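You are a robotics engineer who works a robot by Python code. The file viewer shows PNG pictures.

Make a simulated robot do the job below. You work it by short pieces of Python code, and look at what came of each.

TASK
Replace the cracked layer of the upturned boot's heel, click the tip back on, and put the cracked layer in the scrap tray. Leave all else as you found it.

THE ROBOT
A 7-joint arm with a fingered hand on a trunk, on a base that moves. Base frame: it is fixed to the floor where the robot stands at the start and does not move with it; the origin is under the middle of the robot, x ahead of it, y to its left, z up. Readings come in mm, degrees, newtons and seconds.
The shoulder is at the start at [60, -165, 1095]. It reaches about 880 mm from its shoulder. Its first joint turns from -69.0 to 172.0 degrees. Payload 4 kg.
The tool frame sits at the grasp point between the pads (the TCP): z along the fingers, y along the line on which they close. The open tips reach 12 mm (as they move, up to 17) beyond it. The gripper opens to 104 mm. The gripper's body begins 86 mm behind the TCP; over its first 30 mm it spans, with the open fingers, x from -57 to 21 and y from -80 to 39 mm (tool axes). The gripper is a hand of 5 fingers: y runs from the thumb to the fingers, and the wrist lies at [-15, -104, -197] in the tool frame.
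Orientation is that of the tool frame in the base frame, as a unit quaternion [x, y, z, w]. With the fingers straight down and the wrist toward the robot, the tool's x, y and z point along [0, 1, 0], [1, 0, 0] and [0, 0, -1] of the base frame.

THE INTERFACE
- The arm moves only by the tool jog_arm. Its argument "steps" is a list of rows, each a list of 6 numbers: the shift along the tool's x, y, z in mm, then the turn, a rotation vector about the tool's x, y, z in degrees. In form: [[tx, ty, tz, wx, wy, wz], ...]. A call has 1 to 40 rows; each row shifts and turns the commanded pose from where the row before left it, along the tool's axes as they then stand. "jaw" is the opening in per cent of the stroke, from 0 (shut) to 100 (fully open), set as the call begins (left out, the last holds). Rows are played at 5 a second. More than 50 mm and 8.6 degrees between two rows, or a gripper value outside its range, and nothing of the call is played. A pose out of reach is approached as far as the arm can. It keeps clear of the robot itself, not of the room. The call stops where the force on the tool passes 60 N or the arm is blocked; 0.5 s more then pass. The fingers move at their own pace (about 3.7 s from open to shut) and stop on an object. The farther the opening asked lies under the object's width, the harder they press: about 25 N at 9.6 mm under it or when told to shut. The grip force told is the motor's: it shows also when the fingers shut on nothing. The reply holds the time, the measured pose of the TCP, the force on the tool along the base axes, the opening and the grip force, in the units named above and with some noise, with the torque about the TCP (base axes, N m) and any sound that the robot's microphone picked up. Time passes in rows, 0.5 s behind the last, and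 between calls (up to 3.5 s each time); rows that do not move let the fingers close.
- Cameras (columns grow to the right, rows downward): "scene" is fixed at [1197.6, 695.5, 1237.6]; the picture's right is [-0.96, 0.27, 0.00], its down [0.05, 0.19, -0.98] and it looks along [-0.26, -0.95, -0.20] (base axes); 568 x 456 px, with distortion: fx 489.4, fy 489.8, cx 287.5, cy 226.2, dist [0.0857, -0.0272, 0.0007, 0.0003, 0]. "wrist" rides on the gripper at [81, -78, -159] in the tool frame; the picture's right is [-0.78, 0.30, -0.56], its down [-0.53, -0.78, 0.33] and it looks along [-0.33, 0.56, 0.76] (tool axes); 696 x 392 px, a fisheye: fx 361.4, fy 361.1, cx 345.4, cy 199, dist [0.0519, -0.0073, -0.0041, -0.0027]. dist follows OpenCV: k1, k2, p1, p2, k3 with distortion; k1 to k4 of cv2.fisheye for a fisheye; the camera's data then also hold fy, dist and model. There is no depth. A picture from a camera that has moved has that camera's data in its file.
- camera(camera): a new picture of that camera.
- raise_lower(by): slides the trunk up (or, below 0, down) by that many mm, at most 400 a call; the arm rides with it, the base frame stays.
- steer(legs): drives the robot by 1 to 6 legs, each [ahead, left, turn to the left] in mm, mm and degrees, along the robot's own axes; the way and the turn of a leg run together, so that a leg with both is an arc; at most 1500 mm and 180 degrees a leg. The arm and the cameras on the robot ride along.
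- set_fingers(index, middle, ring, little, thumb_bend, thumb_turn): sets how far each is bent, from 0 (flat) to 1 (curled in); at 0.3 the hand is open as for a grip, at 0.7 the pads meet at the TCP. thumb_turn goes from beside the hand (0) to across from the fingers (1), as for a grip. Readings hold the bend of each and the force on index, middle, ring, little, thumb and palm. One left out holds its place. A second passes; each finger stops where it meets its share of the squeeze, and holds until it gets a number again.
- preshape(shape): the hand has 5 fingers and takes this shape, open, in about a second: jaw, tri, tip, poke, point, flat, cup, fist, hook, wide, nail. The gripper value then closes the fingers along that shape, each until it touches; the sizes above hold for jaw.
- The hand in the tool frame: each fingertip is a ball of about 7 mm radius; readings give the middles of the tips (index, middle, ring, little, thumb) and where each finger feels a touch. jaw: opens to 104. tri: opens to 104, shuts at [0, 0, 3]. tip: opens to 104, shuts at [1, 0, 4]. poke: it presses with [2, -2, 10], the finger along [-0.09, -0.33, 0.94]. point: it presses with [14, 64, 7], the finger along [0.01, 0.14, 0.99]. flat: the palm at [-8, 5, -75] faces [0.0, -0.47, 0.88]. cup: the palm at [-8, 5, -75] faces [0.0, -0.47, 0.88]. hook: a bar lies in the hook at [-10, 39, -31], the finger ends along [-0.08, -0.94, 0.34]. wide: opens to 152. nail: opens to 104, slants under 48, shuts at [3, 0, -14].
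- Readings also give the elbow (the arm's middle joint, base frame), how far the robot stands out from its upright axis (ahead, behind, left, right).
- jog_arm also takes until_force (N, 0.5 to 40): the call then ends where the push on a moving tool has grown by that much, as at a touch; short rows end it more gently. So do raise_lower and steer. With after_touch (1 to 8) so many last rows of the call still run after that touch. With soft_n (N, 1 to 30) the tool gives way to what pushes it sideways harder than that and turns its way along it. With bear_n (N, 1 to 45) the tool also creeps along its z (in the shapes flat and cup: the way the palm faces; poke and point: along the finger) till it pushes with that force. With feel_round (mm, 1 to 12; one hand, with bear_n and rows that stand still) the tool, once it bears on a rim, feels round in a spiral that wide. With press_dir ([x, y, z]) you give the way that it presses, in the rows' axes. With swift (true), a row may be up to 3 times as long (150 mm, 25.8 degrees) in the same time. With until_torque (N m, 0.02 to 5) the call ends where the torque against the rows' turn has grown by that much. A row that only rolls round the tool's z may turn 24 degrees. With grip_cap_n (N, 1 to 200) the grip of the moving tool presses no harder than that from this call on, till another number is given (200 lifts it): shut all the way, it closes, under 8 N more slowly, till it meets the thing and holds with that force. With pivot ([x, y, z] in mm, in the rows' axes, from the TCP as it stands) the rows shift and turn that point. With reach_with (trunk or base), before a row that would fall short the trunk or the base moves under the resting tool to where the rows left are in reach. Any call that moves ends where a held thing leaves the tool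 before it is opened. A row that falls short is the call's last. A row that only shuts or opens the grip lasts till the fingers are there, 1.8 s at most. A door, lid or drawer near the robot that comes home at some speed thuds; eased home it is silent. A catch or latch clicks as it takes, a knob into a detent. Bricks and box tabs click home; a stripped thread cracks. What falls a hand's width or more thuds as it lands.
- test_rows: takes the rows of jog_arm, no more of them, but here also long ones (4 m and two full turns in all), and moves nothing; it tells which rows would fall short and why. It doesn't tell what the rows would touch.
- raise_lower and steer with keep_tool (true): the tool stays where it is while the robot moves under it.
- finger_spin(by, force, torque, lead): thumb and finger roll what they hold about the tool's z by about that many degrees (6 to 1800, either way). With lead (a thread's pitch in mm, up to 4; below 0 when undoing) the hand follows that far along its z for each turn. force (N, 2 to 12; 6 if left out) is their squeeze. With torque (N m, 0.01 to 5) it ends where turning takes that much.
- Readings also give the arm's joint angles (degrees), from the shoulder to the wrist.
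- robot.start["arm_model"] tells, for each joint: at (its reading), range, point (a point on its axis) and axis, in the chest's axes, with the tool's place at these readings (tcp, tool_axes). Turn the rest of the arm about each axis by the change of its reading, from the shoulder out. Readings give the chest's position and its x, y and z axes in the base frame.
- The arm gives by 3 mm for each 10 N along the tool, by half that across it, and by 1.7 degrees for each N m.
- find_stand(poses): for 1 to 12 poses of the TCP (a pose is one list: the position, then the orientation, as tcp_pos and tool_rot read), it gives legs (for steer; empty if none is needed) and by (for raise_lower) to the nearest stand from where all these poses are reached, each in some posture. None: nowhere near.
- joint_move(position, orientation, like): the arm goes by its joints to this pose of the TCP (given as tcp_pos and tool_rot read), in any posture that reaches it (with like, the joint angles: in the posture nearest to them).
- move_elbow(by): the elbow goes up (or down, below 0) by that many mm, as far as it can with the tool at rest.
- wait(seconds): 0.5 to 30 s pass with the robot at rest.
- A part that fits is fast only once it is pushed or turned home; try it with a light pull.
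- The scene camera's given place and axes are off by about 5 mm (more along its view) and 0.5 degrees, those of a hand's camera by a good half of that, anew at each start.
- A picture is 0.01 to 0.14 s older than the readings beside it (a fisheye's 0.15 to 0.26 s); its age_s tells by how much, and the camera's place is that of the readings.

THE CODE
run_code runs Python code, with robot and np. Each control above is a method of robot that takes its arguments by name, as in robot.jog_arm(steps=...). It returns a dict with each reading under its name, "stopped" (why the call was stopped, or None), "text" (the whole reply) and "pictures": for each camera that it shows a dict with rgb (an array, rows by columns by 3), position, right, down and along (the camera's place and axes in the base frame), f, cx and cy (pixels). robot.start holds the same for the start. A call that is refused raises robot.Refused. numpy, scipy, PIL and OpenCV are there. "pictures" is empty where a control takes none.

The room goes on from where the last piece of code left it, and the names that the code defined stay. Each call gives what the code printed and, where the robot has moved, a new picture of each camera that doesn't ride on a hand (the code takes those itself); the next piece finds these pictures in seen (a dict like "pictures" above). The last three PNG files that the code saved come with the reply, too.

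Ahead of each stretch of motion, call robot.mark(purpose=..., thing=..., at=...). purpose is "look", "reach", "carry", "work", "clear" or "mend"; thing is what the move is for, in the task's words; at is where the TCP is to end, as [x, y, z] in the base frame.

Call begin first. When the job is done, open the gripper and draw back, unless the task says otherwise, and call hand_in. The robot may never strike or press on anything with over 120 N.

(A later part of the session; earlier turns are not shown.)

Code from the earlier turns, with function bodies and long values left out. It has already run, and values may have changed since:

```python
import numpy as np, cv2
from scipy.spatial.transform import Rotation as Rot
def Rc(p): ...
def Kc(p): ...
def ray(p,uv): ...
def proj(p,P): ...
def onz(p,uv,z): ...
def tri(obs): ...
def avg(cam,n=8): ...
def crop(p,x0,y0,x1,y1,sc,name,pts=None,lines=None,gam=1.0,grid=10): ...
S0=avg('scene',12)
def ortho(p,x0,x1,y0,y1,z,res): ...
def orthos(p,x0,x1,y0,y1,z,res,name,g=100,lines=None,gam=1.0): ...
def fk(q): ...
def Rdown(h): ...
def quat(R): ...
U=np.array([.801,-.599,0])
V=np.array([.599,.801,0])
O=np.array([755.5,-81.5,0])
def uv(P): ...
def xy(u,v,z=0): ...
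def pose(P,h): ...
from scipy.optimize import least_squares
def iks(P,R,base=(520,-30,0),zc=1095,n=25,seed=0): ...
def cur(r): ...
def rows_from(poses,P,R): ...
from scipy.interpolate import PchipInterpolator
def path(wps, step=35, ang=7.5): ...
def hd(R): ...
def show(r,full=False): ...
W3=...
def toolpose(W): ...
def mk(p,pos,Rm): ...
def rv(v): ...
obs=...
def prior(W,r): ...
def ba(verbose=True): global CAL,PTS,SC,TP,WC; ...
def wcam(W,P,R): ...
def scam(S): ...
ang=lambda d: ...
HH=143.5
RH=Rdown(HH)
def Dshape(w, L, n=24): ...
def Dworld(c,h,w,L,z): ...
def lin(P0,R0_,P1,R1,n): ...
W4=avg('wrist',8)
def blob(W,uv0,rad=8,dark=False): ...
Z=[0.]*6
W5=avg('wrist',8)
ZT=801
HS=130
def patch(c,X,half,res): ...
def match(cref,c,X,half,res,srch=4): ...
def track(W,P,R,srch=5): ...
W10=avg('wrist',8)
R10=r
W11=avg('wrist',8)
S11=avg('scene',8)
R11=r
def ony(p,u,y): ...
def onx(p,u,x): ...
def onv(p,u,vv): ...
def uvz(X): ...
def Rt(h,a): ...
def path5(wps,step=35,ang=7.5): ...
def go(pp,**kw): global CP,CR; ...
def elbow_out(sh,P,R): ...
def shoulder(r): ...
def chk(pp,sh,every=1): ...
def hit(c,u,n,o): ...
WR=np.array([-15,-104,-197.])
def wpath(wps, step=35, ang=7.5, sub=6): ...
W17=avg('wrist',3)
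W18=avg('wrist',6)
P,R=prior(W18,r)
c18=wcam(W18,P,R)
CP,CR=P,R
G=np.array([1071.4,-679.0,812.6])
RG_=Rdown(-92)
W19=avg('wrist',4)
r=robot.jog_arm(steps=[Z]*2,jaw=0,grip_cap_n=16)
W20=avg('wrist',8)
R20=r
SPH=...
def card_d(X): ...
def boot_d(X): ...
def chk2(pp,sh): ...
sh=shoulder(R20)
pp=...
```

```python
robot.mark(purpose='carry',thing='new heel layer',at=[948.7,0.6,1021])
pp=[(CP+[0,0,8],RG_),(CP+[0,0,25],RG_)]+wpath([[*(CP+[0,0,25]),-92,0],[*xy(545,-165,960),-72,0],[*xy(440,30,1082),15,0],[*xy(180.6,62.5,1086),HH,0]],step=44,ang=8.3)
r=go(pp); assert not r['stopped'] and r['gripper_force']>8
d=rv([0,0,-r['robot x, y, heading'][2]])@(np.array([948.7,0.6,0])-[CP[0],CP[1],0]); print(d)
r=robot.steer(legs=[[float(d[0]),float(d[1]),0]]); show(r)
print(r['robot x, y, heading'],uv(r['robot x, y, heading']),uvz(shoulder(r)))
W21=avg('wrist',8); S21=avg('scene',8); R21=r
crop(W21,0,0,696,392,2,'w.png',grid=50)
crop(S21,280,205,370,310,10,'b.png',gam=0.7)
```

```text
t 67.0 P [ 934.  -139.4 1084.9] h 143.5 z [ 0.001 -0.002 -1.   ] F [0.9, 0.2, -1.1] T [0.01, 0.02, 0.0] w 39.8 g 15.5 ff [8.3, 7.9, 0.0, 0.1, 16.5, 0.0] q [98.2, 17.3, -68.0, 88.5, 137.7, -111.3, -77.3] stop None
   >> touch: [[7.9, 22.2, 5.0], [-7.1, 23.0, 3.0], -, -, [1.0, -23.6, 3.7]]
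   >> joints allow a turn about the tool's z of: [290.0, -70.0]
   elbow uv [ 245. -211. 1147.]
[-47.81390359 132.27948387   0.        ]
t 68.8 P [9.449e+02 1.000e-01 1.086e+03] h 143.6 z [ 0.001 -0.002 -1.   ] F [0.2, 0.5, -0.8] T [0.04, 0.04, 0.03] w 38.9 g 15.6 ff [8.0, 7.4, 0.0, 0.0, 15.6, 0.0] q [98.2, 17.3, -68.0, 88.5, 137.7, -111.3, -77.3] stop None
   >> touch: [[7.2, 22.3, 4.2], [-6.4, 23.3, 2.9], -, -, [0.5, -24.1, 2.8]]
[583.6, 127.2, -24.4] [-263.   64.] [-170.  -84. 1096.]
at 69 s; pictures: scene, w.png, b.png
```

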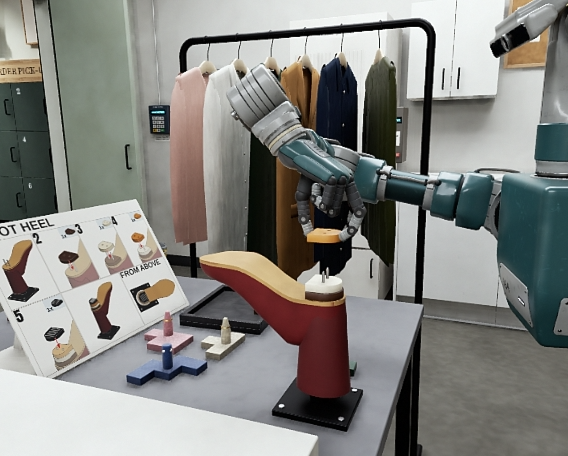

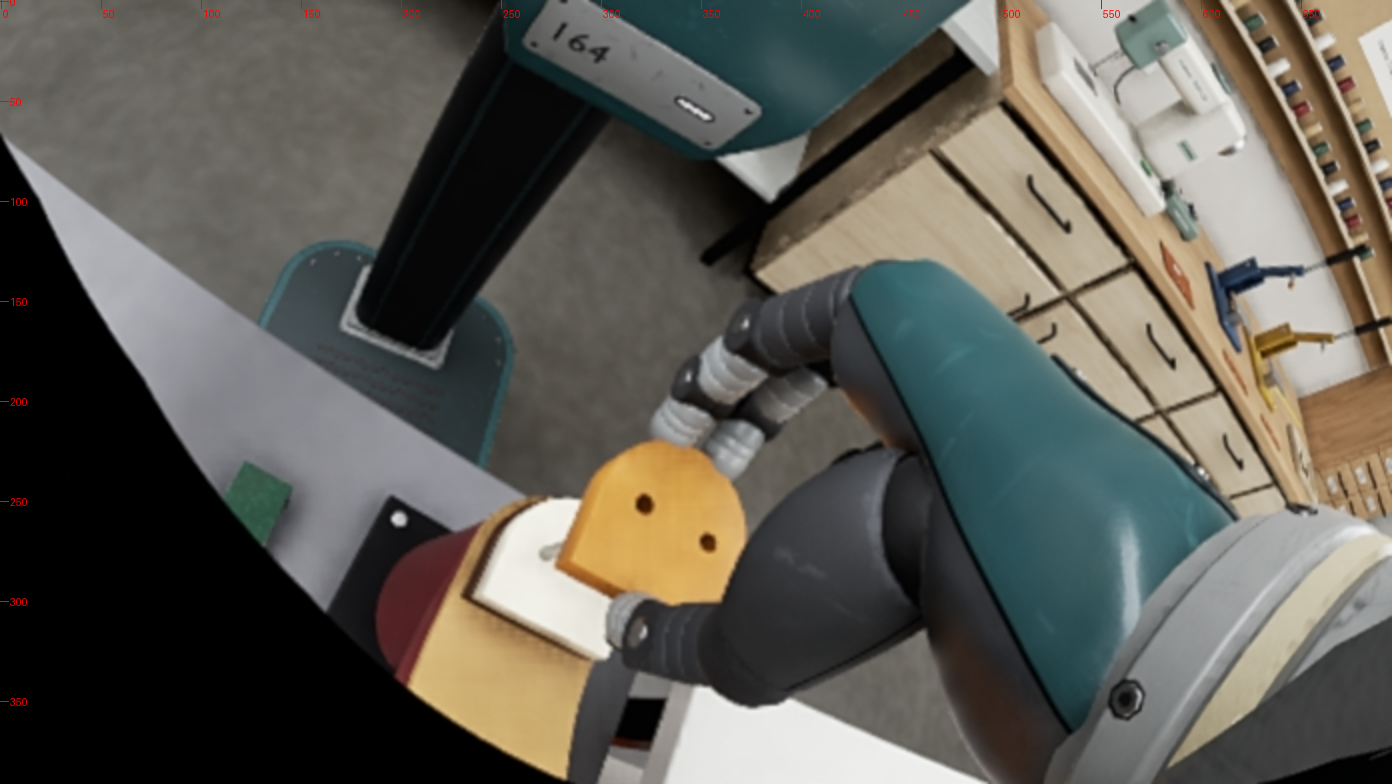

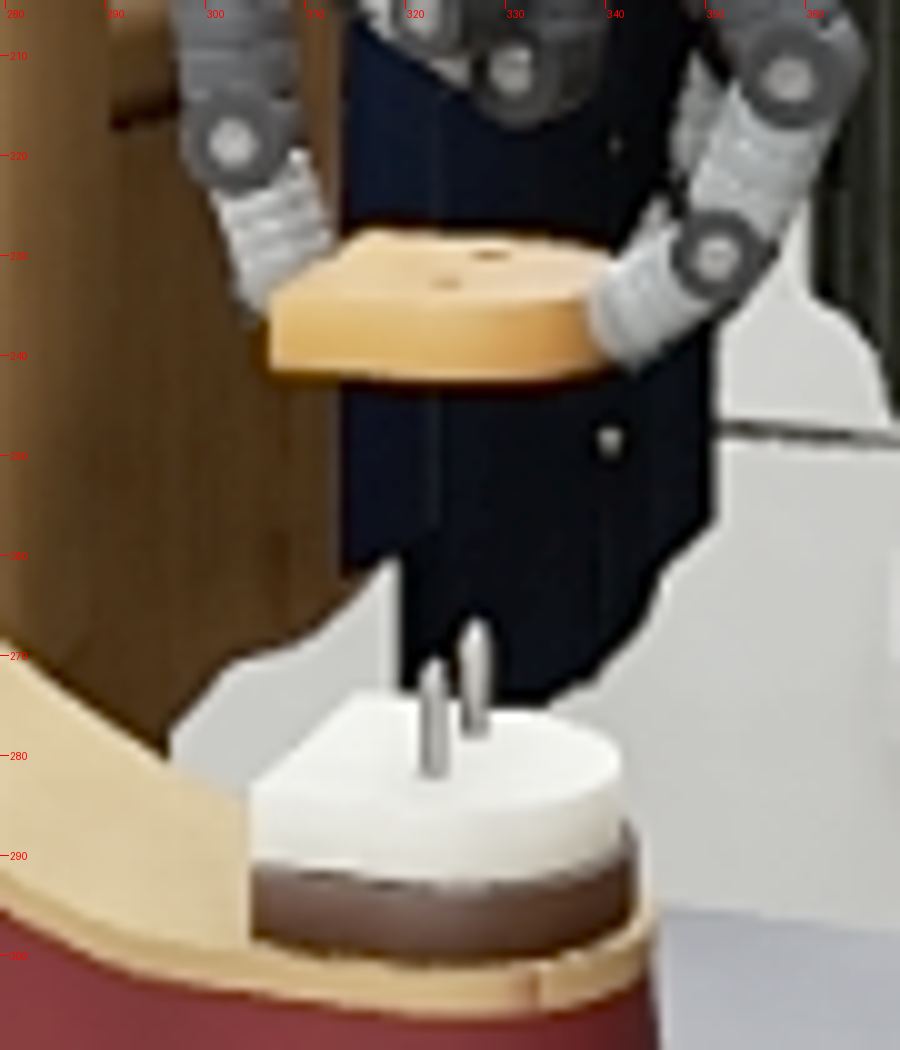

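```python
def loc(W,r,verbose=True,srch=7,P0=None,sz=1.0):
    P,R=prior(W,r)
    if P0 is not None: P=np.array(P0,float)
    Pn,Rn=P,R
    for it in range(2):
        o=track(W,Pn,Rn,srch)
        def f(x):
            c=wcam(W,P+x[:3],rv(x[3:])@R)
            return np.concatenate([x[:3]/[3,3,sz],x[3:]/.15]+[(proj(c,PTS[n])-u)/.25 for n,u in o.items()])
        s=least_squares(f,np.zeros(6),loss='soft_l1',f_scale=2); Pn,Rn=P+s.x[:3],rv(s.x[3:])@R
    if verbose: print('loc',Pn.round(2),'h %.2f'%hd(Rn),Rn[:,2].round(4),'d',s.x.round(2),list(o),'rms %.2f'%(np.std(s.fun[6:])*.25))
    return Pn,Rn
def tool_plane(u,z):
    d=ray(WC,u); return WC['position']+d*(z-WC['position'][2])/d[2]
def holes(W,z):
    u=[blob(W,a,8,dark=True) for a in ((322.5,250),(354,269))]; return np.array([tool_plane(a,z) for a in u]),np.array(u)
P10,R10_=loc(W10,R10); P11,R11_=loc(W11,R11,sz=4)
hg,u=holes(W11,P10[2]-1021.6); print(hg.round(2),u.round(1)); hw=hg@R10_.T+P10; print('grey holes on heel',hw.round(2),hw.mean(0).round(2),ang(hw[1]-hw[0]))
c10=wcam(W10,P10,R10_)
print('pins',tri([(SC,(327.0,266.6)),(c10,(326.2,244.3))]),tri([(SC,(322.8,270.4)),(c10,(358.7,264.9))]))
P,R=loc(W21,R21)
print(holes(W20,-0.6)[1])
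hs,u=holes(W21,-0.6); print(hs.round(2),u.round(1)); hw2=hs@R.T+P; print(hw2.round(2),hw2.mean(0).round(2),ang(hw2[1]-hw2[0]))
print(proj(SC,hw2))
crop(S21,290,215,360,295,14,'b.png',gam=0.8,pts=proj(SC,hw2),lines=[proj(SC,Dworld(hw2.mean(0),ang(hw2[1]-hw2[0])+90,47.5,48,hw2[0,2]-d)) for d in (0,12)])
```

```text
loc [ 950.11    3.07 1019.37] h 143.24 [ 0.0115  0.0061 -0.9999] d [-0.39  0.19 -0.03  0.01 -0.02  0.04] ['b2', 'b4', 'p1', 'p2', 'g1', 'g2', 'g3', 'g5', 'bc'] rms 0.08
loc [ 949.76    3.33 1057.32] h 143.16 [ 0.0118  0.0067 -0.9999] d [-0.37  1.02 -0.53  0.05  0.03  0.1 ] ['b2', 'b4', 'p1', 'p2', 'g1', 'g2', 'g3', 'g4', 'g5', 'bc'] rms 0.12
[[12.71  0.87 -2.23]
 [-8.97  1.02 -2.23]] [[322.  247.7]
 [353.8 266.9]]
grey holes on heel [[ 941.79   -6.6  1021.45]
 [ 954.63   10.85 1021.7 ]] [ 948.21    2.13 1021.57] 53.65558196209264
pins (array([ 940.99986295,   -7.64896672, 1027.64141387]), [array([-0.1,  0.1]), array([ 0.1, -0.4])]) (array([ 954.20747884,    9.93959175, 1027.51705015]), [array([-0.1,  0.1]), array([ 0.1, -0.4])])
loc [ 945.63   -2.32 1085.83] h 143.52 [ 2.5e-03  9.0e-04 -1.0e+00] d [ 0.09 -2.51 -0.28  0.11 -0.05 -0.04] ['b2', 'p1', 'g1', 'g2', 'bc'] rms 0.05
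[[323.11619368 250.97841948]
 [354.46057588 269.89984845]]
[[ 11.28  -0.34  -0.6 ]
 [-10.49  -0.29  -0.6 ]] [[321.8 251.7]
 [353.6 270.8]]
[[ 939.2   -11.59 1086.41]
 [ 952.1     5.94 1086.45]] [ 945.65   -2.82 1086.43] 53.64869745506501
[[327.43575066 229.20468435]
 [323.37915244 231.88442649]]
at 69 s; pictures: b.png
```

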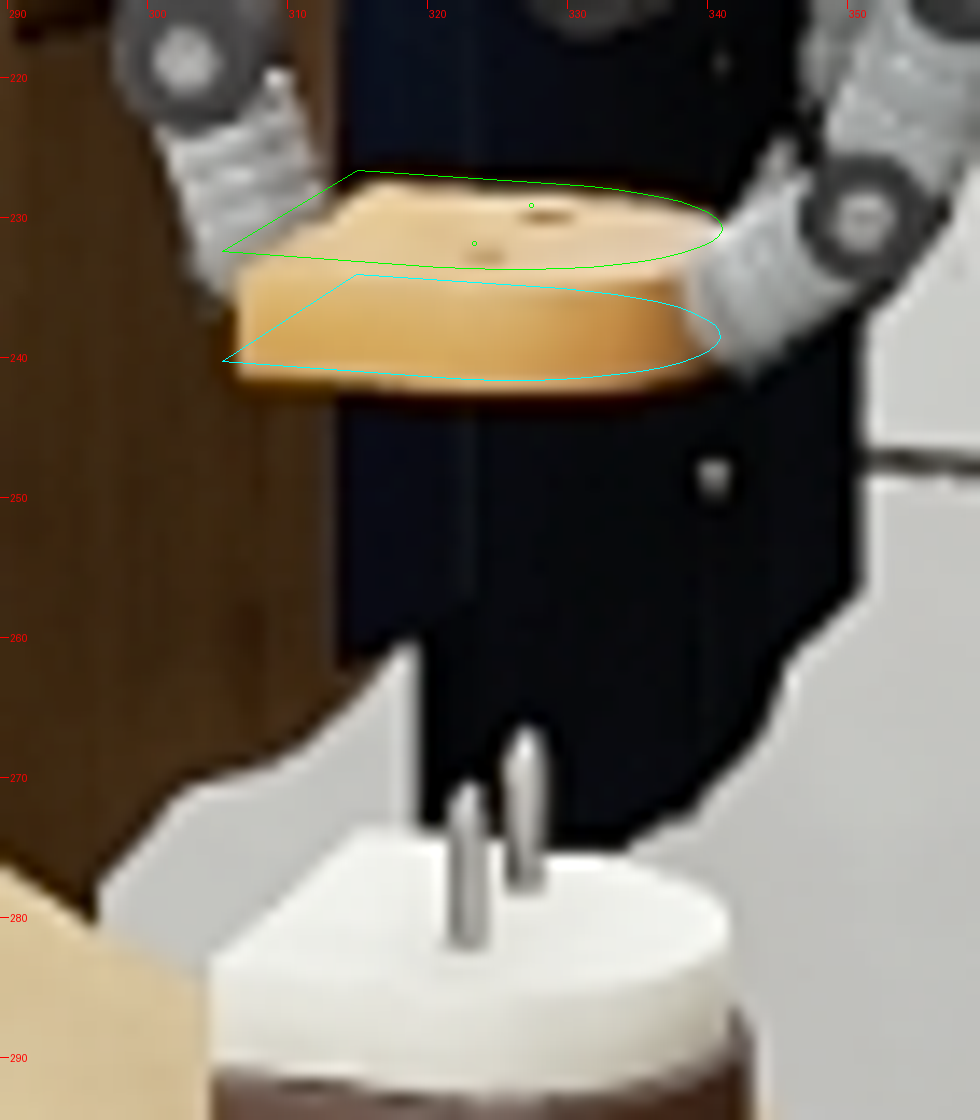

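```python
CP,CR=np.array([945.2,-1.2,1085.7]),R
r=go([(np.array([947.2,0.4,1064]),CR),(np.array([947.8,1.0,1049]),CR),(np.array([947.8,1.0,1045]),CR)]+[(np.array([947.8,1.0,1045]),CR)])
W22=avg('wrist',8); S22=avg('scene',10); R22=r
P,R=loc(W22,R22)
hs,u=holes(W22,-0.2); print(hs.round(2),u.round(1)); hw2=hs@R.T+P; print(hw2.round(2),hw2.mean(0).round(2),ang(hw2[1]-hw2[0]))
crop(S22,295,240,350,290,18,'b.png',gam=0.8,pts=proj(SC,hw2),lines=[proj(SC,Dworld(hw2.mean(0),ang(hw2[1]-hw2[0])+90,47.5,48,hw2[0,2]-d)) for d in (0,12)],grid=5)
hw3=hg@R11_.T+P11
crop(S11,295,240,350,290,18,'c.png',gam=0.8,pts=proj(SC,hw3),lines=[proj(SC,Dworld(hw3.mean(0),ang(hw3[1]-hw3[0])+90,47.5,48,hw3[0,2]-d)) for d in (0,12)],grid=5)
crop(W22,220,170,400,350,6,'a.png',gam=0.8)
```

```text
t 69.8 P [ 947.2    2.7 1045.3] h 143.5 z [ 0.001 -0.002 -1.   ] F [0.3, -0.4, 1.1] T [-0.01, -0.01, -0.03] w 38.9 g 15.6 ff [8.0, 7.3, 0.0, 0.1, 15.5, 0.0] q [93.8, 18.0, -69.3, 91.5, 133.6, -108.9, -78.7] stop None
   >> touch: [[7.4, 22.2, 4.5], [-6.7, 22.4, 2.9], -, -, [1.1, -23.3, 2.7]]
   >> joints allow a turn about the tool's z of: [290.0, -80.0]
   elbow uv [ 169.  -98. 1124.]
loc [ 948.01    3.88 1046.41] h 143.55 [ 0.0027 -0.0015 -1.    ] d [ 0.42  1.    0.75  0.   -0.06  0.11] ['b2', 'b4', 'p1', 'p2', 'g1', 'g2', 'g3', 'g5', 'bc'] rms 0.13
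[[ 11.09  -0.13  -0.2 ]
 [-10.72  -0.08  -0.2 ]] [[321.8 251.7]
 [353.6 270.8]]
[[ 941.52   -5.12 1046.6 ]
 [ 954.44   12.46 1046.61]] [ 947.98    3.67 1046.61] 53.67722634506284
at 70 s; pictures: scene, b.png, c.png, a.png
```

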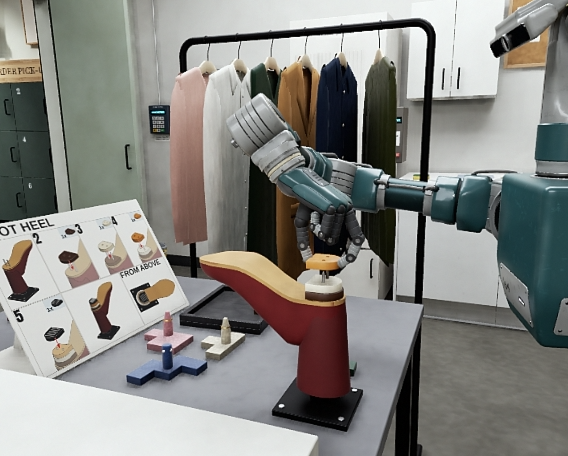

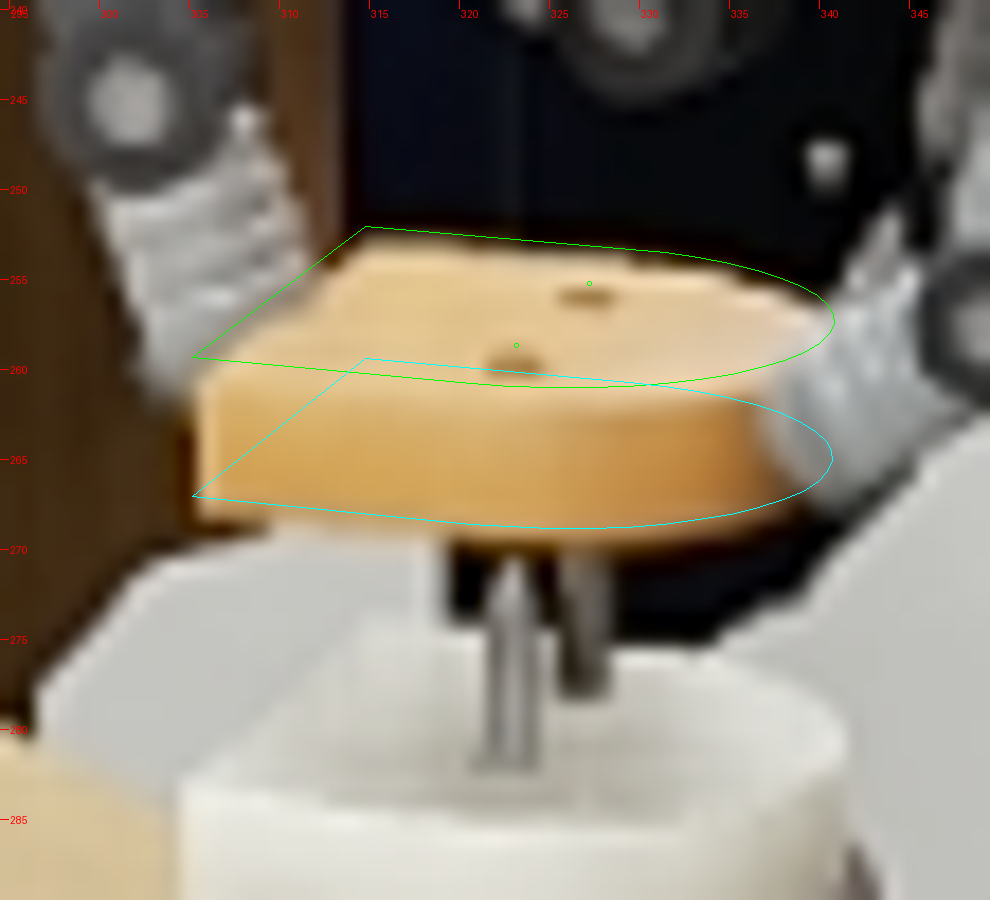

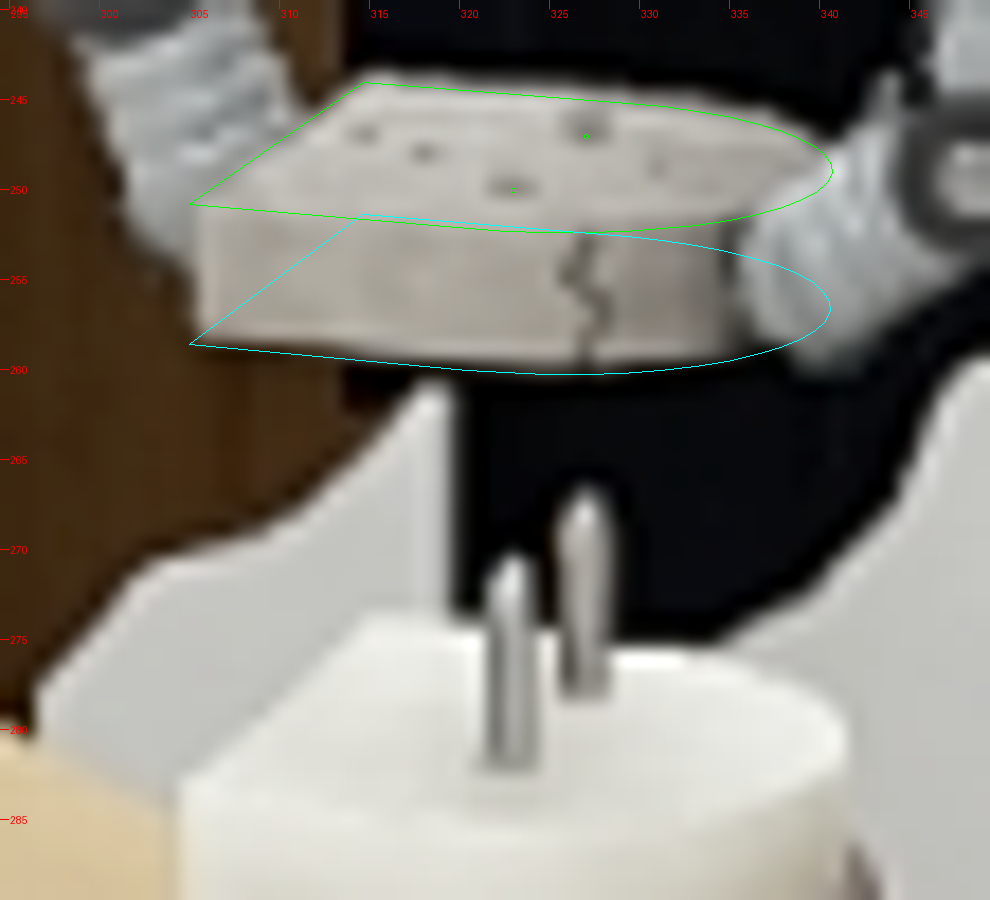

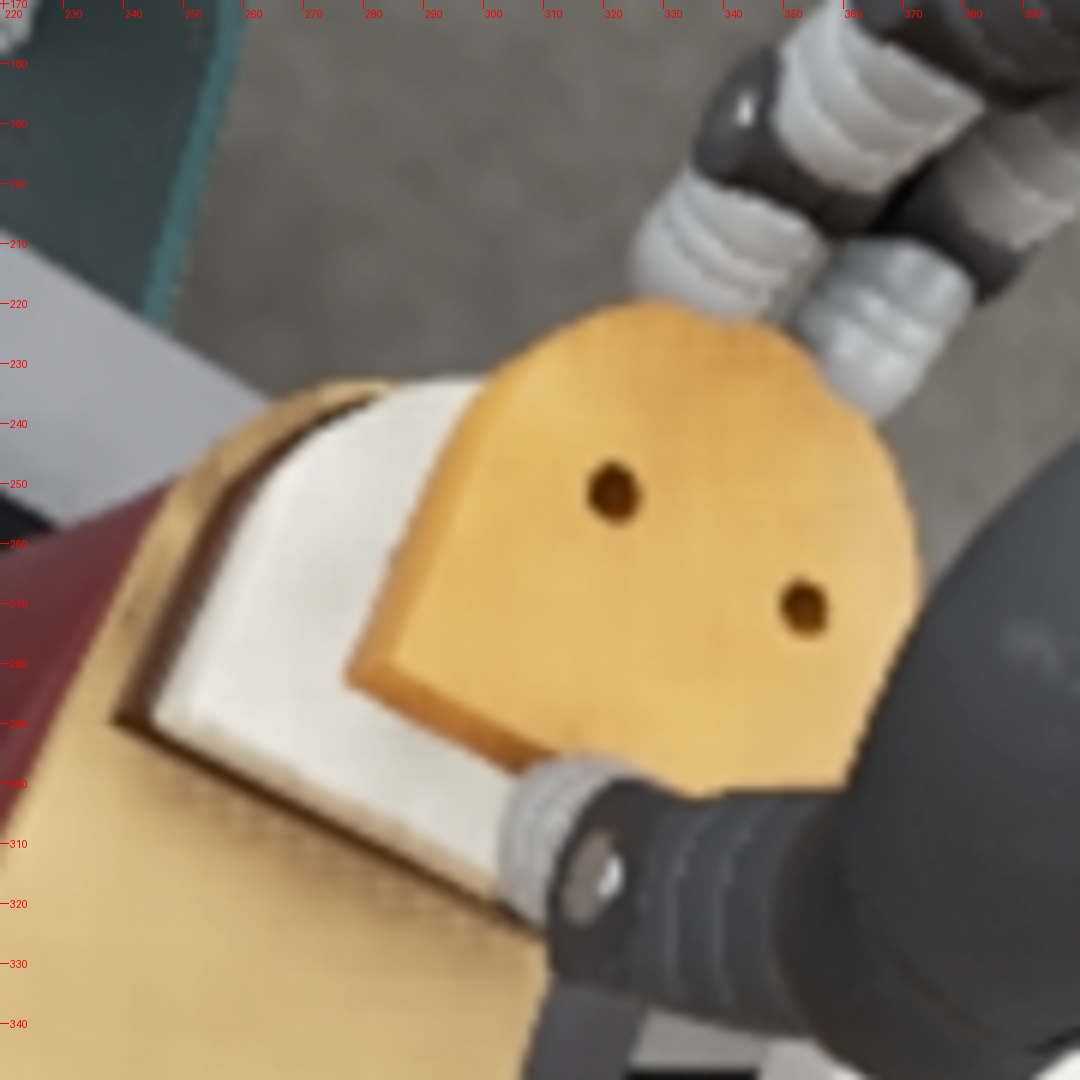

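```python
CP=np.array([948.2,3.8,1045.3]); CR=R
B=np.array([947.6,1.5,1045.3])
robot.mark(purpose='work',thing='new heel layer',at=[947.6,1.5,1021.5])
r=go([(B-[0,0,d],CR) for d in (1,3,5,7,9,12,15,18,20.5,22.5,24,25.5,27)],until_force=4)
W23=avg('wrist',8); S23=avg('scene',10); R23=r
P,R=loc(W23,R23)
crop(S23,290,245,355,305,16,'b.png',gam=0.8,grid=5)
crop(W23,220,170,400,350,6,'a.png',gam=0.8)
```

```text
t 72.9 P [ 947.4    1.3 1021.7] h 143.5 z [ 0.  0. -1.] F [0.6, 0.9, 2.2] T [-0.03, 0.01, -0.01] w 39.0 g 15.8 ff [8.0, 8.8, 0.0, 0.0, 16.2, 0.0] q [91.9, 19.2, -70.9, 93.3, 131.7, -107.3, -80.3] stop stopped in row 13: the force on the tool changed by as much as was asked; the commanded pose now lies on the row's line, as far along as the tool got
   >> touch: [[7.9, 22.5, 3.9], [-6.9, 22.4, 3.7], -, -, [0.0, -24.1, 2.5]]
   >> joints allow a turn about the tool's z of: [290.0, -90.0]
   >> stopped in row 13: the force on the tool changed by as much as was asked; the commanded pose now lies on the row's line, as far along as the tool got
   elbow uv [ 172. -103. 1110.]
loc [ 947.59    1.25 1021.41] h 143.53 [ 3.5e-03 -8.0e-04 -1.0e+00] d [ 0.04 -0.14 -0.56 -0.02 -0.11  0.03] ['b2', 'b4', 'p1', 'p2', 'g1', 'g2', 'g3', 'g4', 'g5', 'bc'] rms 0.08
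at 73 s; pictures: scene, b.png, a.png
```

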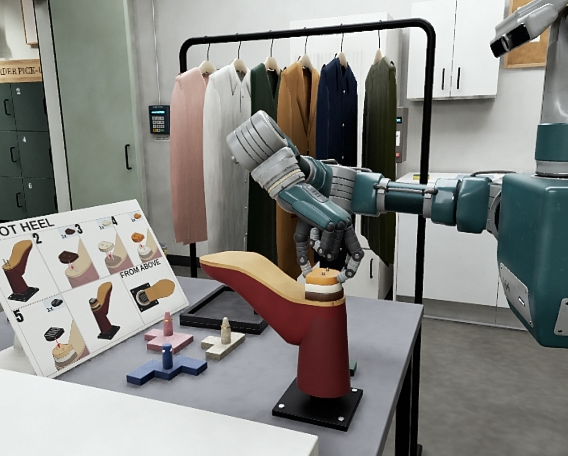

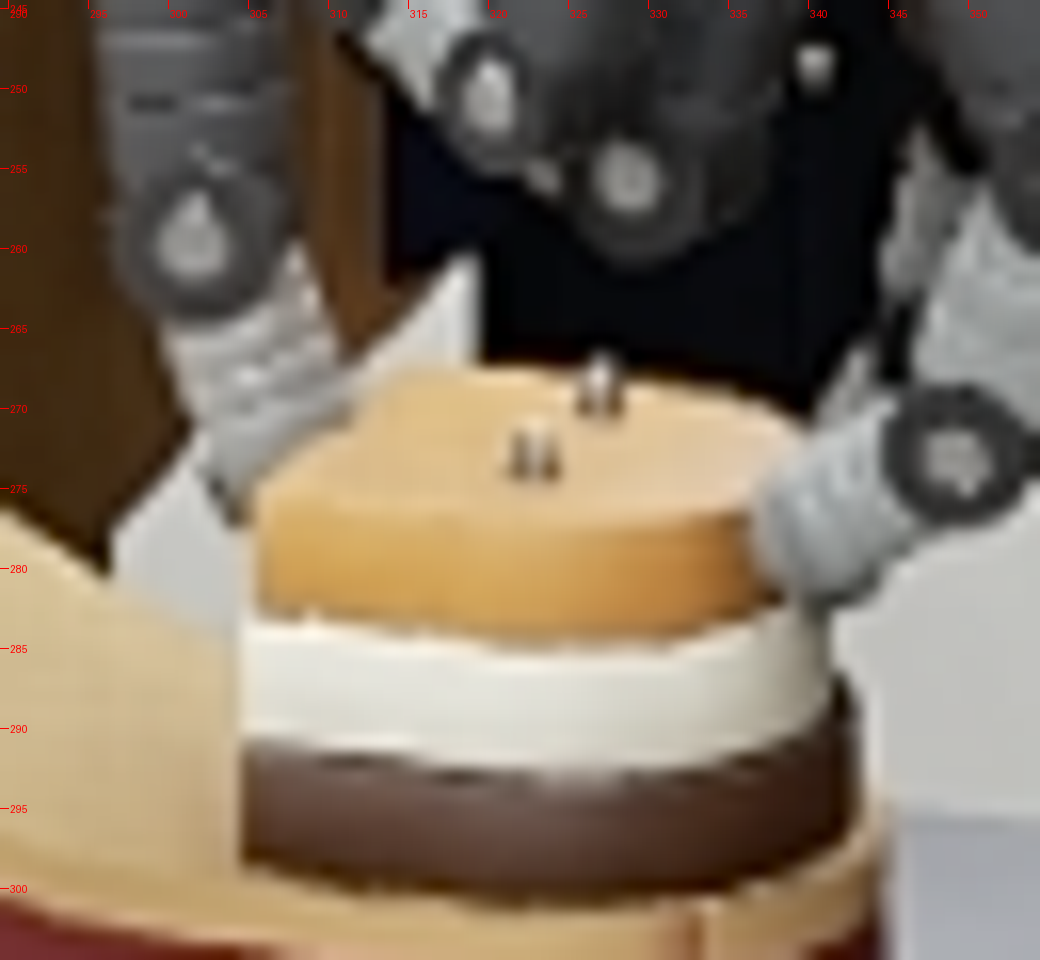

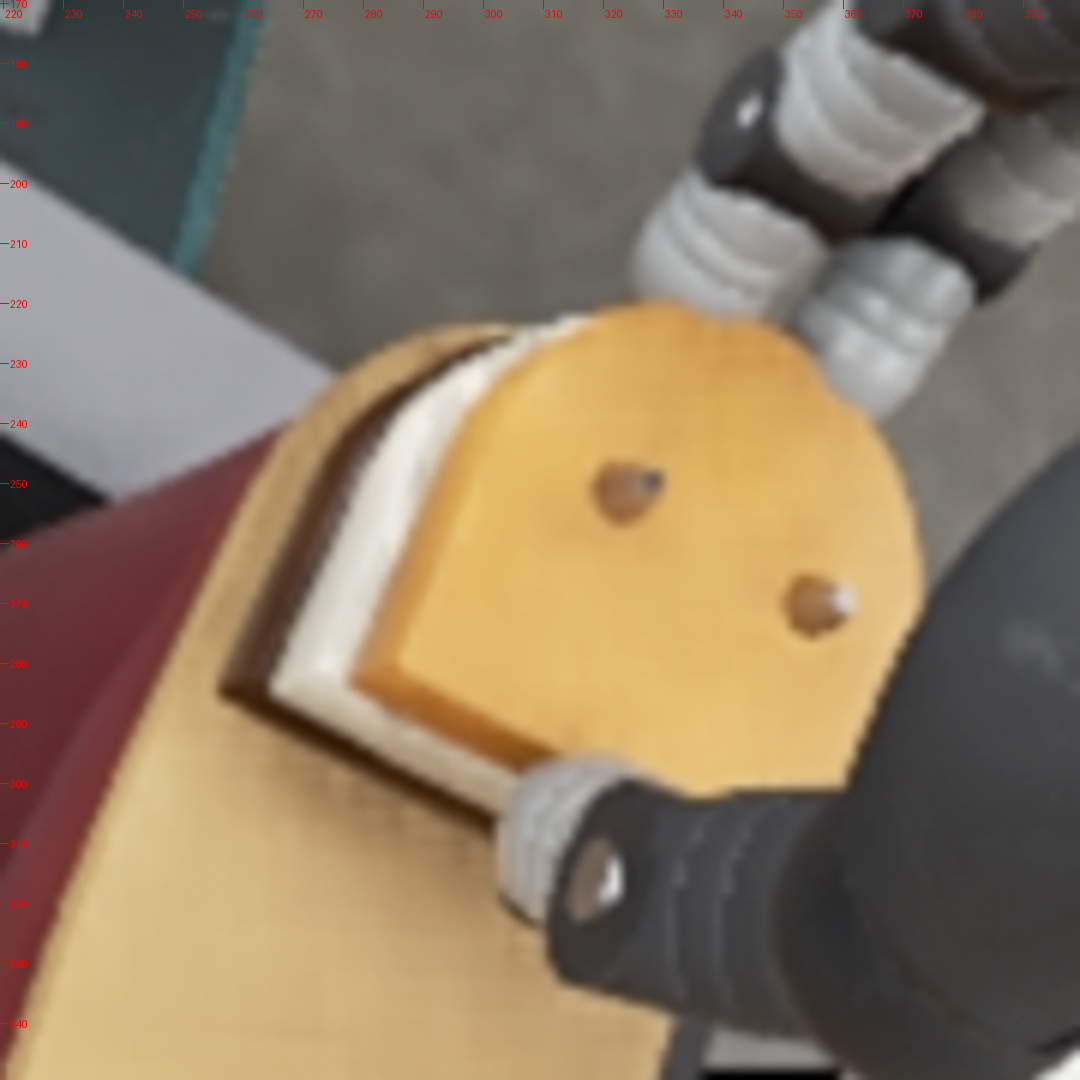

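```python
CP,CR=np.array([947.5,1.3,1021.0]),RH
sh=shoulder(R23)
p1=[(CP+[0,0,0.5],CR)]*3+[(CP+[0,0,8],CR),(CP+[0,0,32],CR)]
p2=path([[*(CP+[0,0,32]),HH],[900,-90,1050,140],[842,-268,915,HS+1],[836.8,-289.4,845,HS]],step=44)
chk2(p2+[(np.array([836.8,-289.4,812]),Rdown(HS))],sh)
assert min(uv(elbow_out(sh,*p)[0])[1] for p in p2)>-365
robot.mark(purpose='clear',thing='new heel layer',at=p1[-1][0].tolist())
r=go(p1,jaw=58); assert r['gripper_force']<2 and not r['stopped']
W24=avg('wrist',4)
robot.mark(purpose='reach',thing='heel tip',at=[836.8,-289.4,812])
r=go(p2+[(np.array([836.8,-289.4,838]),Rdown(HS))]*2)
W25=avg('wrist',8); R25=r
P,R=prior(W25,r); print(P,hd(R),R[:,2]); c25=wcam(W25,P,R)
crop(W24,220,170,400,350,4,'a.png',gam=0.8)
orthos(c25,790,880,-335,-245,ZT+10,0.1,'c.png',g=10,lines=[Dworld([835.7,-288.1],HS,44,46.5,811)],gam=.6)
```

```text
tcp [ 110.  140. 1052.] h 142 elbow [ 154. -154. 1177.] L 476 card 478 boot -29
tcp [ 116.   99. 1051.] h 140 elbow [ 143. -193. 1176.] L 461 card 468 boot 6
tcp [ 126.   59. 1047.] h 139 elbow [ 128. -229. 1174.] L 453 card 453 boot 38
tcp [ 138.   22. 1033.] h 137 elbow [ 113. -261. 1167.] L 447 card 433 boot 63
tcp [ 149.  -12. 1011.] h 135 elbow [  98. -286. 1156.] L 444 card 410 boot 91
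tcp [160. -43. 986.] h 133 elbow [  84. -307. 1142.] L 445 card 385 boot 121
tcp [170. -70. 956.] h 132 elbow [  72. -322. 1126.] L 448 card 360 boot 148
tcp [179. -93. 923.] h 131 elbow [  63. -333. 1109.] L 454 card 334 boot 171
tcp [ 186. -109.  885.] h 130 elbow [  57. -338. 1089.] L 461 card 309 boot 187
tcp [ 190. -118.  845.] h 130 elbow [  55. -339. 1067.] L 469 card 285 boot 196
tcp [ 190. -118.  812.] h 130 elbow [  55. -337. 1050.] L 474 card 269 boot 196
t 75.8 P [9.4780e+02 7.0000e-01 1.0533e+03] h 143.5 z [ 0.  0. -1.] F [-0.6, -0.4, -0.3] T [-0.02, 0.02, -0.02] w 62.4 g 0.0 ff [0.1, 0.0, 0.0, 0.0, 0.0, 0.1] q [94.6, 18.0, -68.8, 90.8, 134.4, -109.7, -78.5] stop None
   >> joints allow a turn about the tool's z of: [290.0, -80.0]
   elbow uv [ 171.  -96. 1130.]
t 79.1 P [ 836.8 -290.8  838.6] h 130.2 z [ 0.006  0.002 -1.   ] F [-1.0, -0.2, 0.1] T [-0.01, -0.03, -0.01] w 62.4 g 0.0 ff [0.0, 0.1, 0.0, 0.0, 0.0, 0.0] q [75.8, 64.4, -81.1, 97.4, 115.3, -105.5, -118.3] stop None
   >> joints allow a turn about the tool's z of: [260.0, -70.0]
   elbow uv [  54. -339. 1059.]
[ 836.92907679 -291.04866076  838.51560966] 130.22843397917833 [ 0.00665269  0.00210699 -0.99997565]
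at 79 s; pictures: scene, a.png, c.png
```

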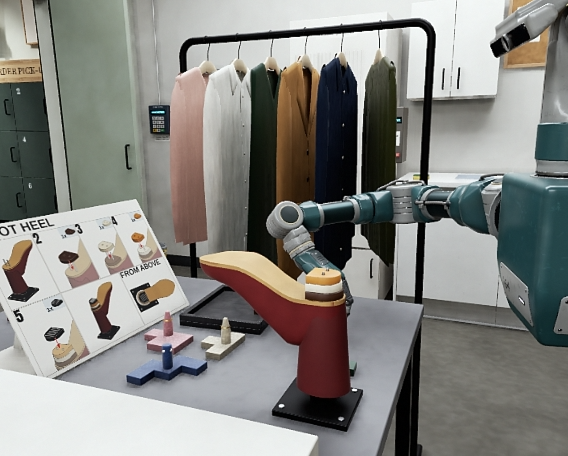

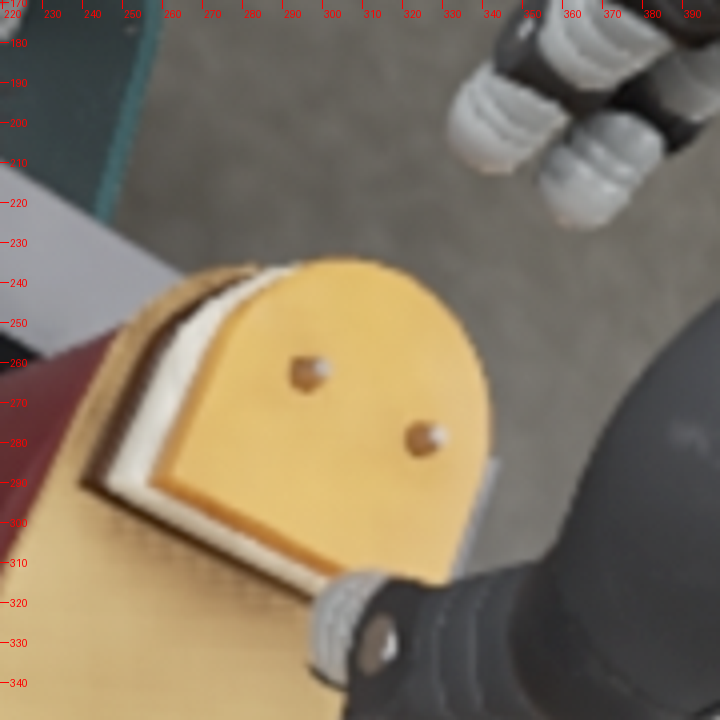

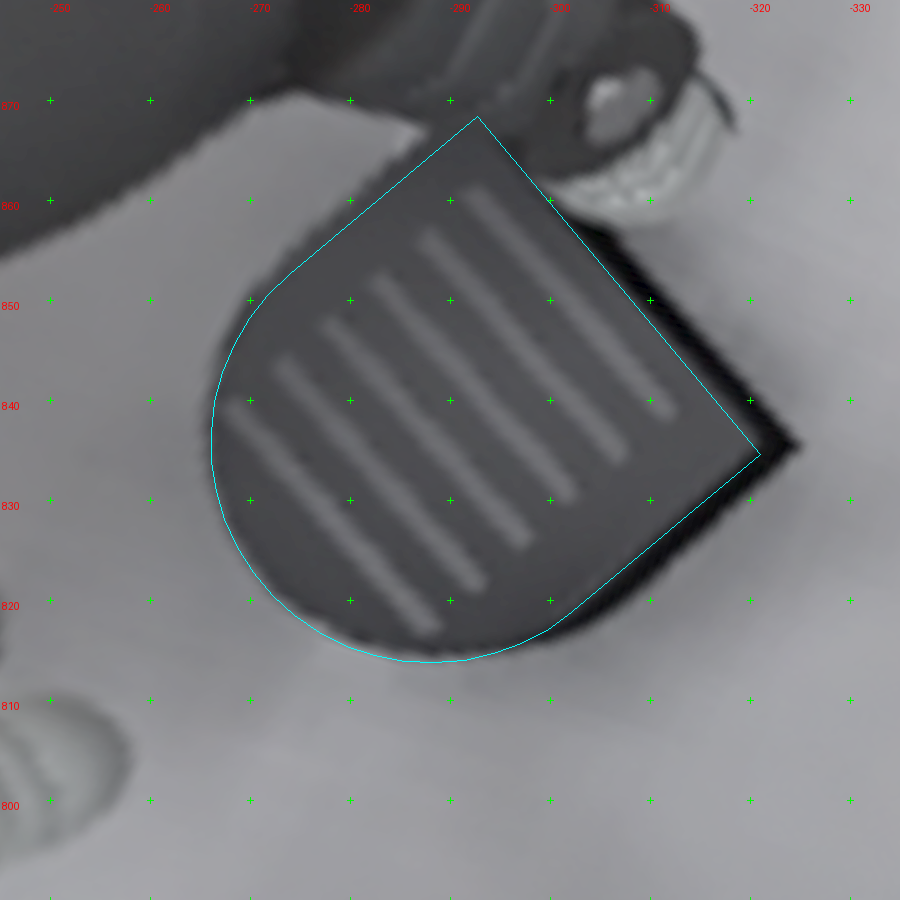

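```python
CP=P; CR=Rot.from_matrix([R,Rdown(HS)]).mean(weights=[.6,.4]).as_matrix()
G=np.array([837.5,-289.0,811.7]); RG_=Rdown(131.3)
r=go([(G+[0,0,d],RG_) for d in (16,8,4,1.5,0)],jaw=54,until_force=2.0)
assert abs(r['tcp_pos'][2]-811.7)<2.5
r=robot.jog_arm(steps=[Z]*2,jaw=0,grip_cap_n=25); show(r); print(r['fingertips'])
W26=avg('wrist',8); R26=r
ref=[obs[n]['W5'] for n in ('r1m','r1p','r6m','cm')]
crop(W26,240,170,400,350,6,'b.png',gam=0.6,pts=ref)
```

```text
t 81.3 P [ 837.  -288.3  812.1] h 131.2 z [ 0.  0. -1.] F [-0.3, -0.6, 2.8] T [0.03, 0.03, 0.0] w 56.9 g 0.0 ff [1.1, 0.3, 0.1, 0.0, 0.0, 0.0] q [73.1, 63.3, -82.0, 96.6, 112.9, -103.5, -120.1] stop stopped in row 5: the force on the tool changed by as much as was asked; the commanded pose now lies on the row's line, as far along as the tool got
   >> touch: [[13.4, 37.1, 11.9], [-13.0, 35.2, 12.2], -, -, -]
   >> joints allow a turn about the tool's z of: [260.0, -70.0]
   >> stopped in row 5: the force on the tool changed by as much as was asked; the commanded pose now lies on the row's line, as far along as the tool got
   elbow uv [  55. -338. 1050.]
t 83.1 P [ 838.6 -288.8  812.1] h 131.2 z [ 0.001 -0.002 -1.   ] F [-0.1, -0.5, 0.5] T [0.04, -0.02, 0.0] w 36.0 g 24.6 ff [11.6, 11.6, 0.1, 0.1, 23.8, 0.0] q [73.2, 63.2, -81.9, 96.5, 112.8, -103.5, -120.1] stop None
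   >> mean force: [-0.03, 0.25, 0.9]
   >> touch: [[8.4, 22.1, 3.4], [-8.7, 21.9, 3.7], -, -, [1.1, -23.0, 2.9]]
   >> joints allow a turn about the tool's z of: [260.0, -70.0]
[[8.8, 25.5, 4.5], [-10.5, 25.7, 4.5], [-24.4, -7.5, -61.8], [-36.2, -7.7, -66.8], [0.8, -28.2, 3.5]]
at 83 s; pictures: scene, b.png
```

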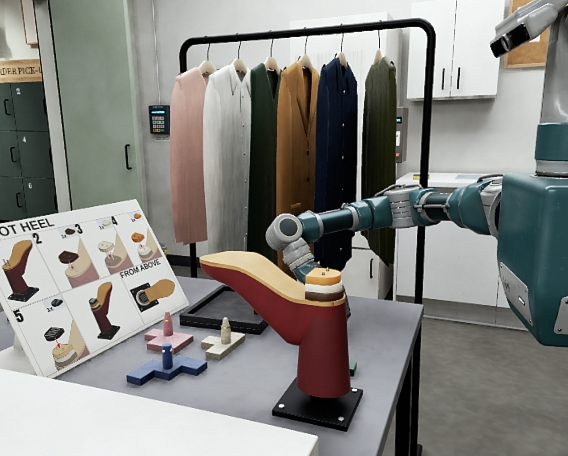

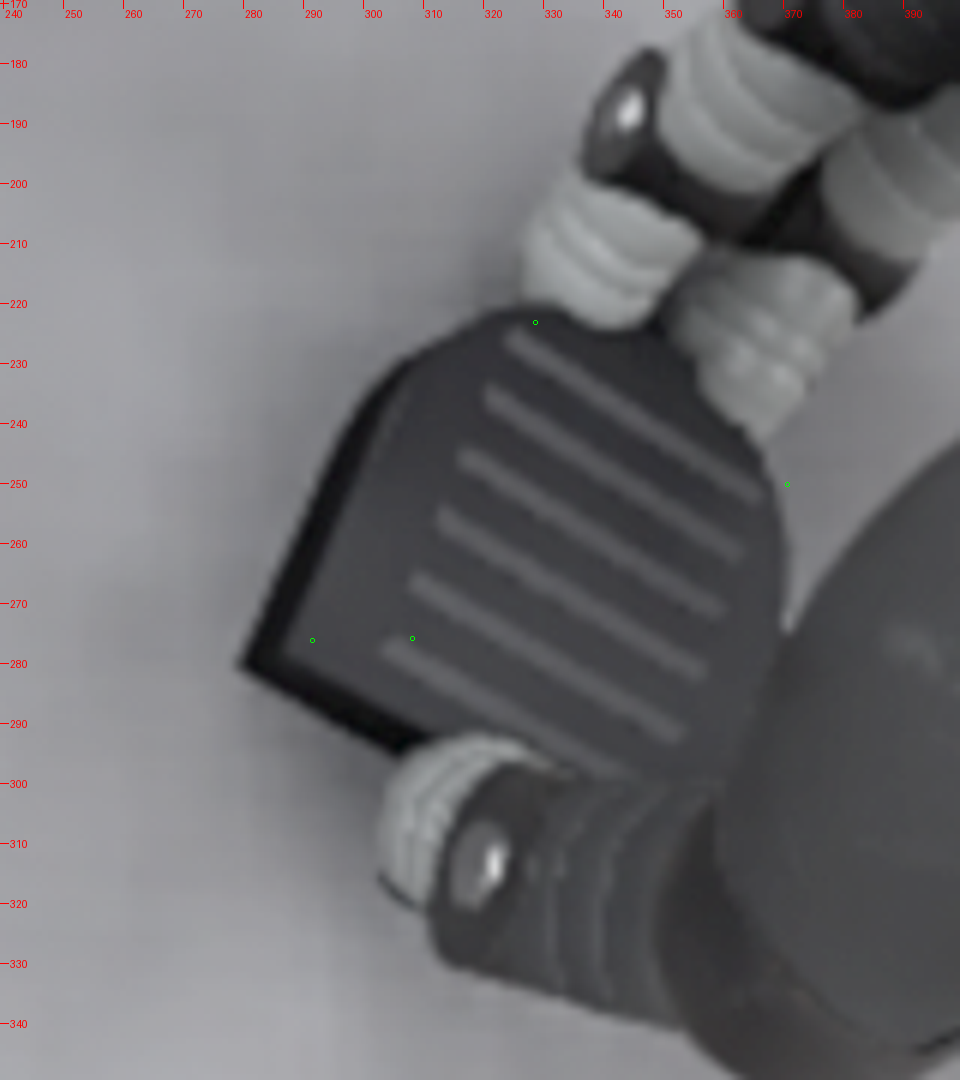

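```python
CP,CR=np.array([837.8,-288.7,811.8]),RG_
robot.mark(purpose='carry',thing='heel tip',at=[949.3,2,1033])
H0=np.array([949.3,2.5,1046])
pp=[(CP+[0,0,8],CR),(CP+[0,0,30],CR)]+path([[*(CP+[0,0,30]),131.3],[843,-266,930,132],[905,-90,1062,140],[945,-3,1063,HH],[*H0,HH]],step=44)+[(H0,RH)]*3
r=go(pp)
W27=avg('wrist',8); S27=avg('scene',10); R27=r
P,R=loc(W27,R27,sz=.6); print(prior(W27,R27)[0])
def tipfit(W,P,R,zt,refs):
    # align the tread in this picture with the tread as it first sat on the heel
    c=wcam(W,P,R); out=[]
    for cr in refs:
        X=np.array([949.5,0.8]); h=34; res=.2
        a=ortho(cr,X[0]-h,X[0]+h,X[1]-h,X[1]+h,1032.5,res).astype(np.float32).mean(2); b=ortho(c,X[0]-h,X[0]+h,X[1]-h,X[1]+h,P[2]-zt,res).astype(np.float32).mean(2)
        n=a.shape[0]; ii,jj=np.mgrid[:n,:a.shape[1]]; Q=np.stack([h-ii*res,h-jj*res],-1); uu=Q@U[:2]; vv=Q@V[:2]
        m=((np.abs(vv)<18)&(uu>-13)&(uu<12))
        a=a-cv2.GaussianBlur(a,(0,0),8); b=b-cv2.GaussianBlur(b,(0,0),8)
        from scipy.ndimage import map_coordinates
        q=Q[m]; av=a[m]; av=(av-av.mean())/av.std()
        def f(x):
            t=q@rv([0,0,x[2]])[:2,:2].T+x[:2]; bv=map_coordinates(b,[(h-t[:,0])/res,(h-t[:,1])/res],order=1); return (bv-bv.mean())/bv.std()-av
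        best=min(((np.sum(f(np.r_[du*U[:2]+dv*V[:2],0])**2),du,dv) for du in np.arange(-3,3.1,1) for dv in np.arange(-5,5.1,1)))
        s=least_squares(f,np.r_[best[1]*U[:2]+best[2]*V[:2],0.01],diff_step=None,x_scale=1,jac=lambda x:np.stack([(f(x+d)-f(x-d))/.2 for d in np.eye(3)*.1],1))
        out.append(np.r_[s.x,1-np.mean(s.fun**2)/2].round(2))
    return out
refs=[wcam(W3,*TP['W3']),wcam(W4,*TP['W4']),wcam(W5,*TP['W5'])]
for zt in (0,1): print(zt,tipfit(W27,P,R,zt,refs))
crop(S27,295,240,350,290,18,'b.png',gam=0.55,grid=5)
crop(S0,295,240,350,290,18,'c.png',gam=0.55,grid=5)
crop(W27,220,170,400,350,6,'a.png',gam=0.6,pts=[(324,225.3),(366,252.5),(303.3,277.3)])
```

```text
t 86.4 P [ 946.9    3.8 1044.3] h 143.4 z [-0.003 -0.004 -1.   ] F [-0.1, 0.5, -1.0] T [-0.01, 0.01, 0.0] w 35.4 g 25.0 ff [11.8, 12.4, 0.0, 0.1, 24.7, 0.0] q [100.7, 19.9, -79.0, 91.5, 138.6, -103.8, -84.1] stop None
   >> mean force: [0.48, 0.11, -0.72]
   >> touch: [[7.7, 22.3, 4.0], [-8.1, 22.2, 3.6], -, -, [0.5, -22.5, 3.0]]
   >> joints allow a turn about the tool's z of: [290.0, -80.0]
   elbow uv [ 165. -109. 1162.]
loc [ 947.98    3.2  1044.24] h 143.42 [-0.0013 -0.0053 -1.    ] d [ 0.81  0.08 -0.25 -0.06  0.    0.1 ] ['b2', 'b4', 'p1', 'p2', 'g1', 'g2', 'g3', 'g4', 'g5', 'bc'] rms 0.10
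[ 947.17755591    3.12232188 1044.48718067]
0 [array([-0.75,  1.68,  0.11,  0.97]), array([-0.97,  1.48,  0.13,  0.98]), array([-0.95,  1.33,  0.18,  0.97])]
1 [array([-0.89,  2.31,  0.08,  0.97]), array([-1.13,  2.08,  0.12,  0.97]), array([-1.09,  1.96,  0.17,  0.97])]
at 86 s; pictures: scene, b.png, c.png, a.png
```

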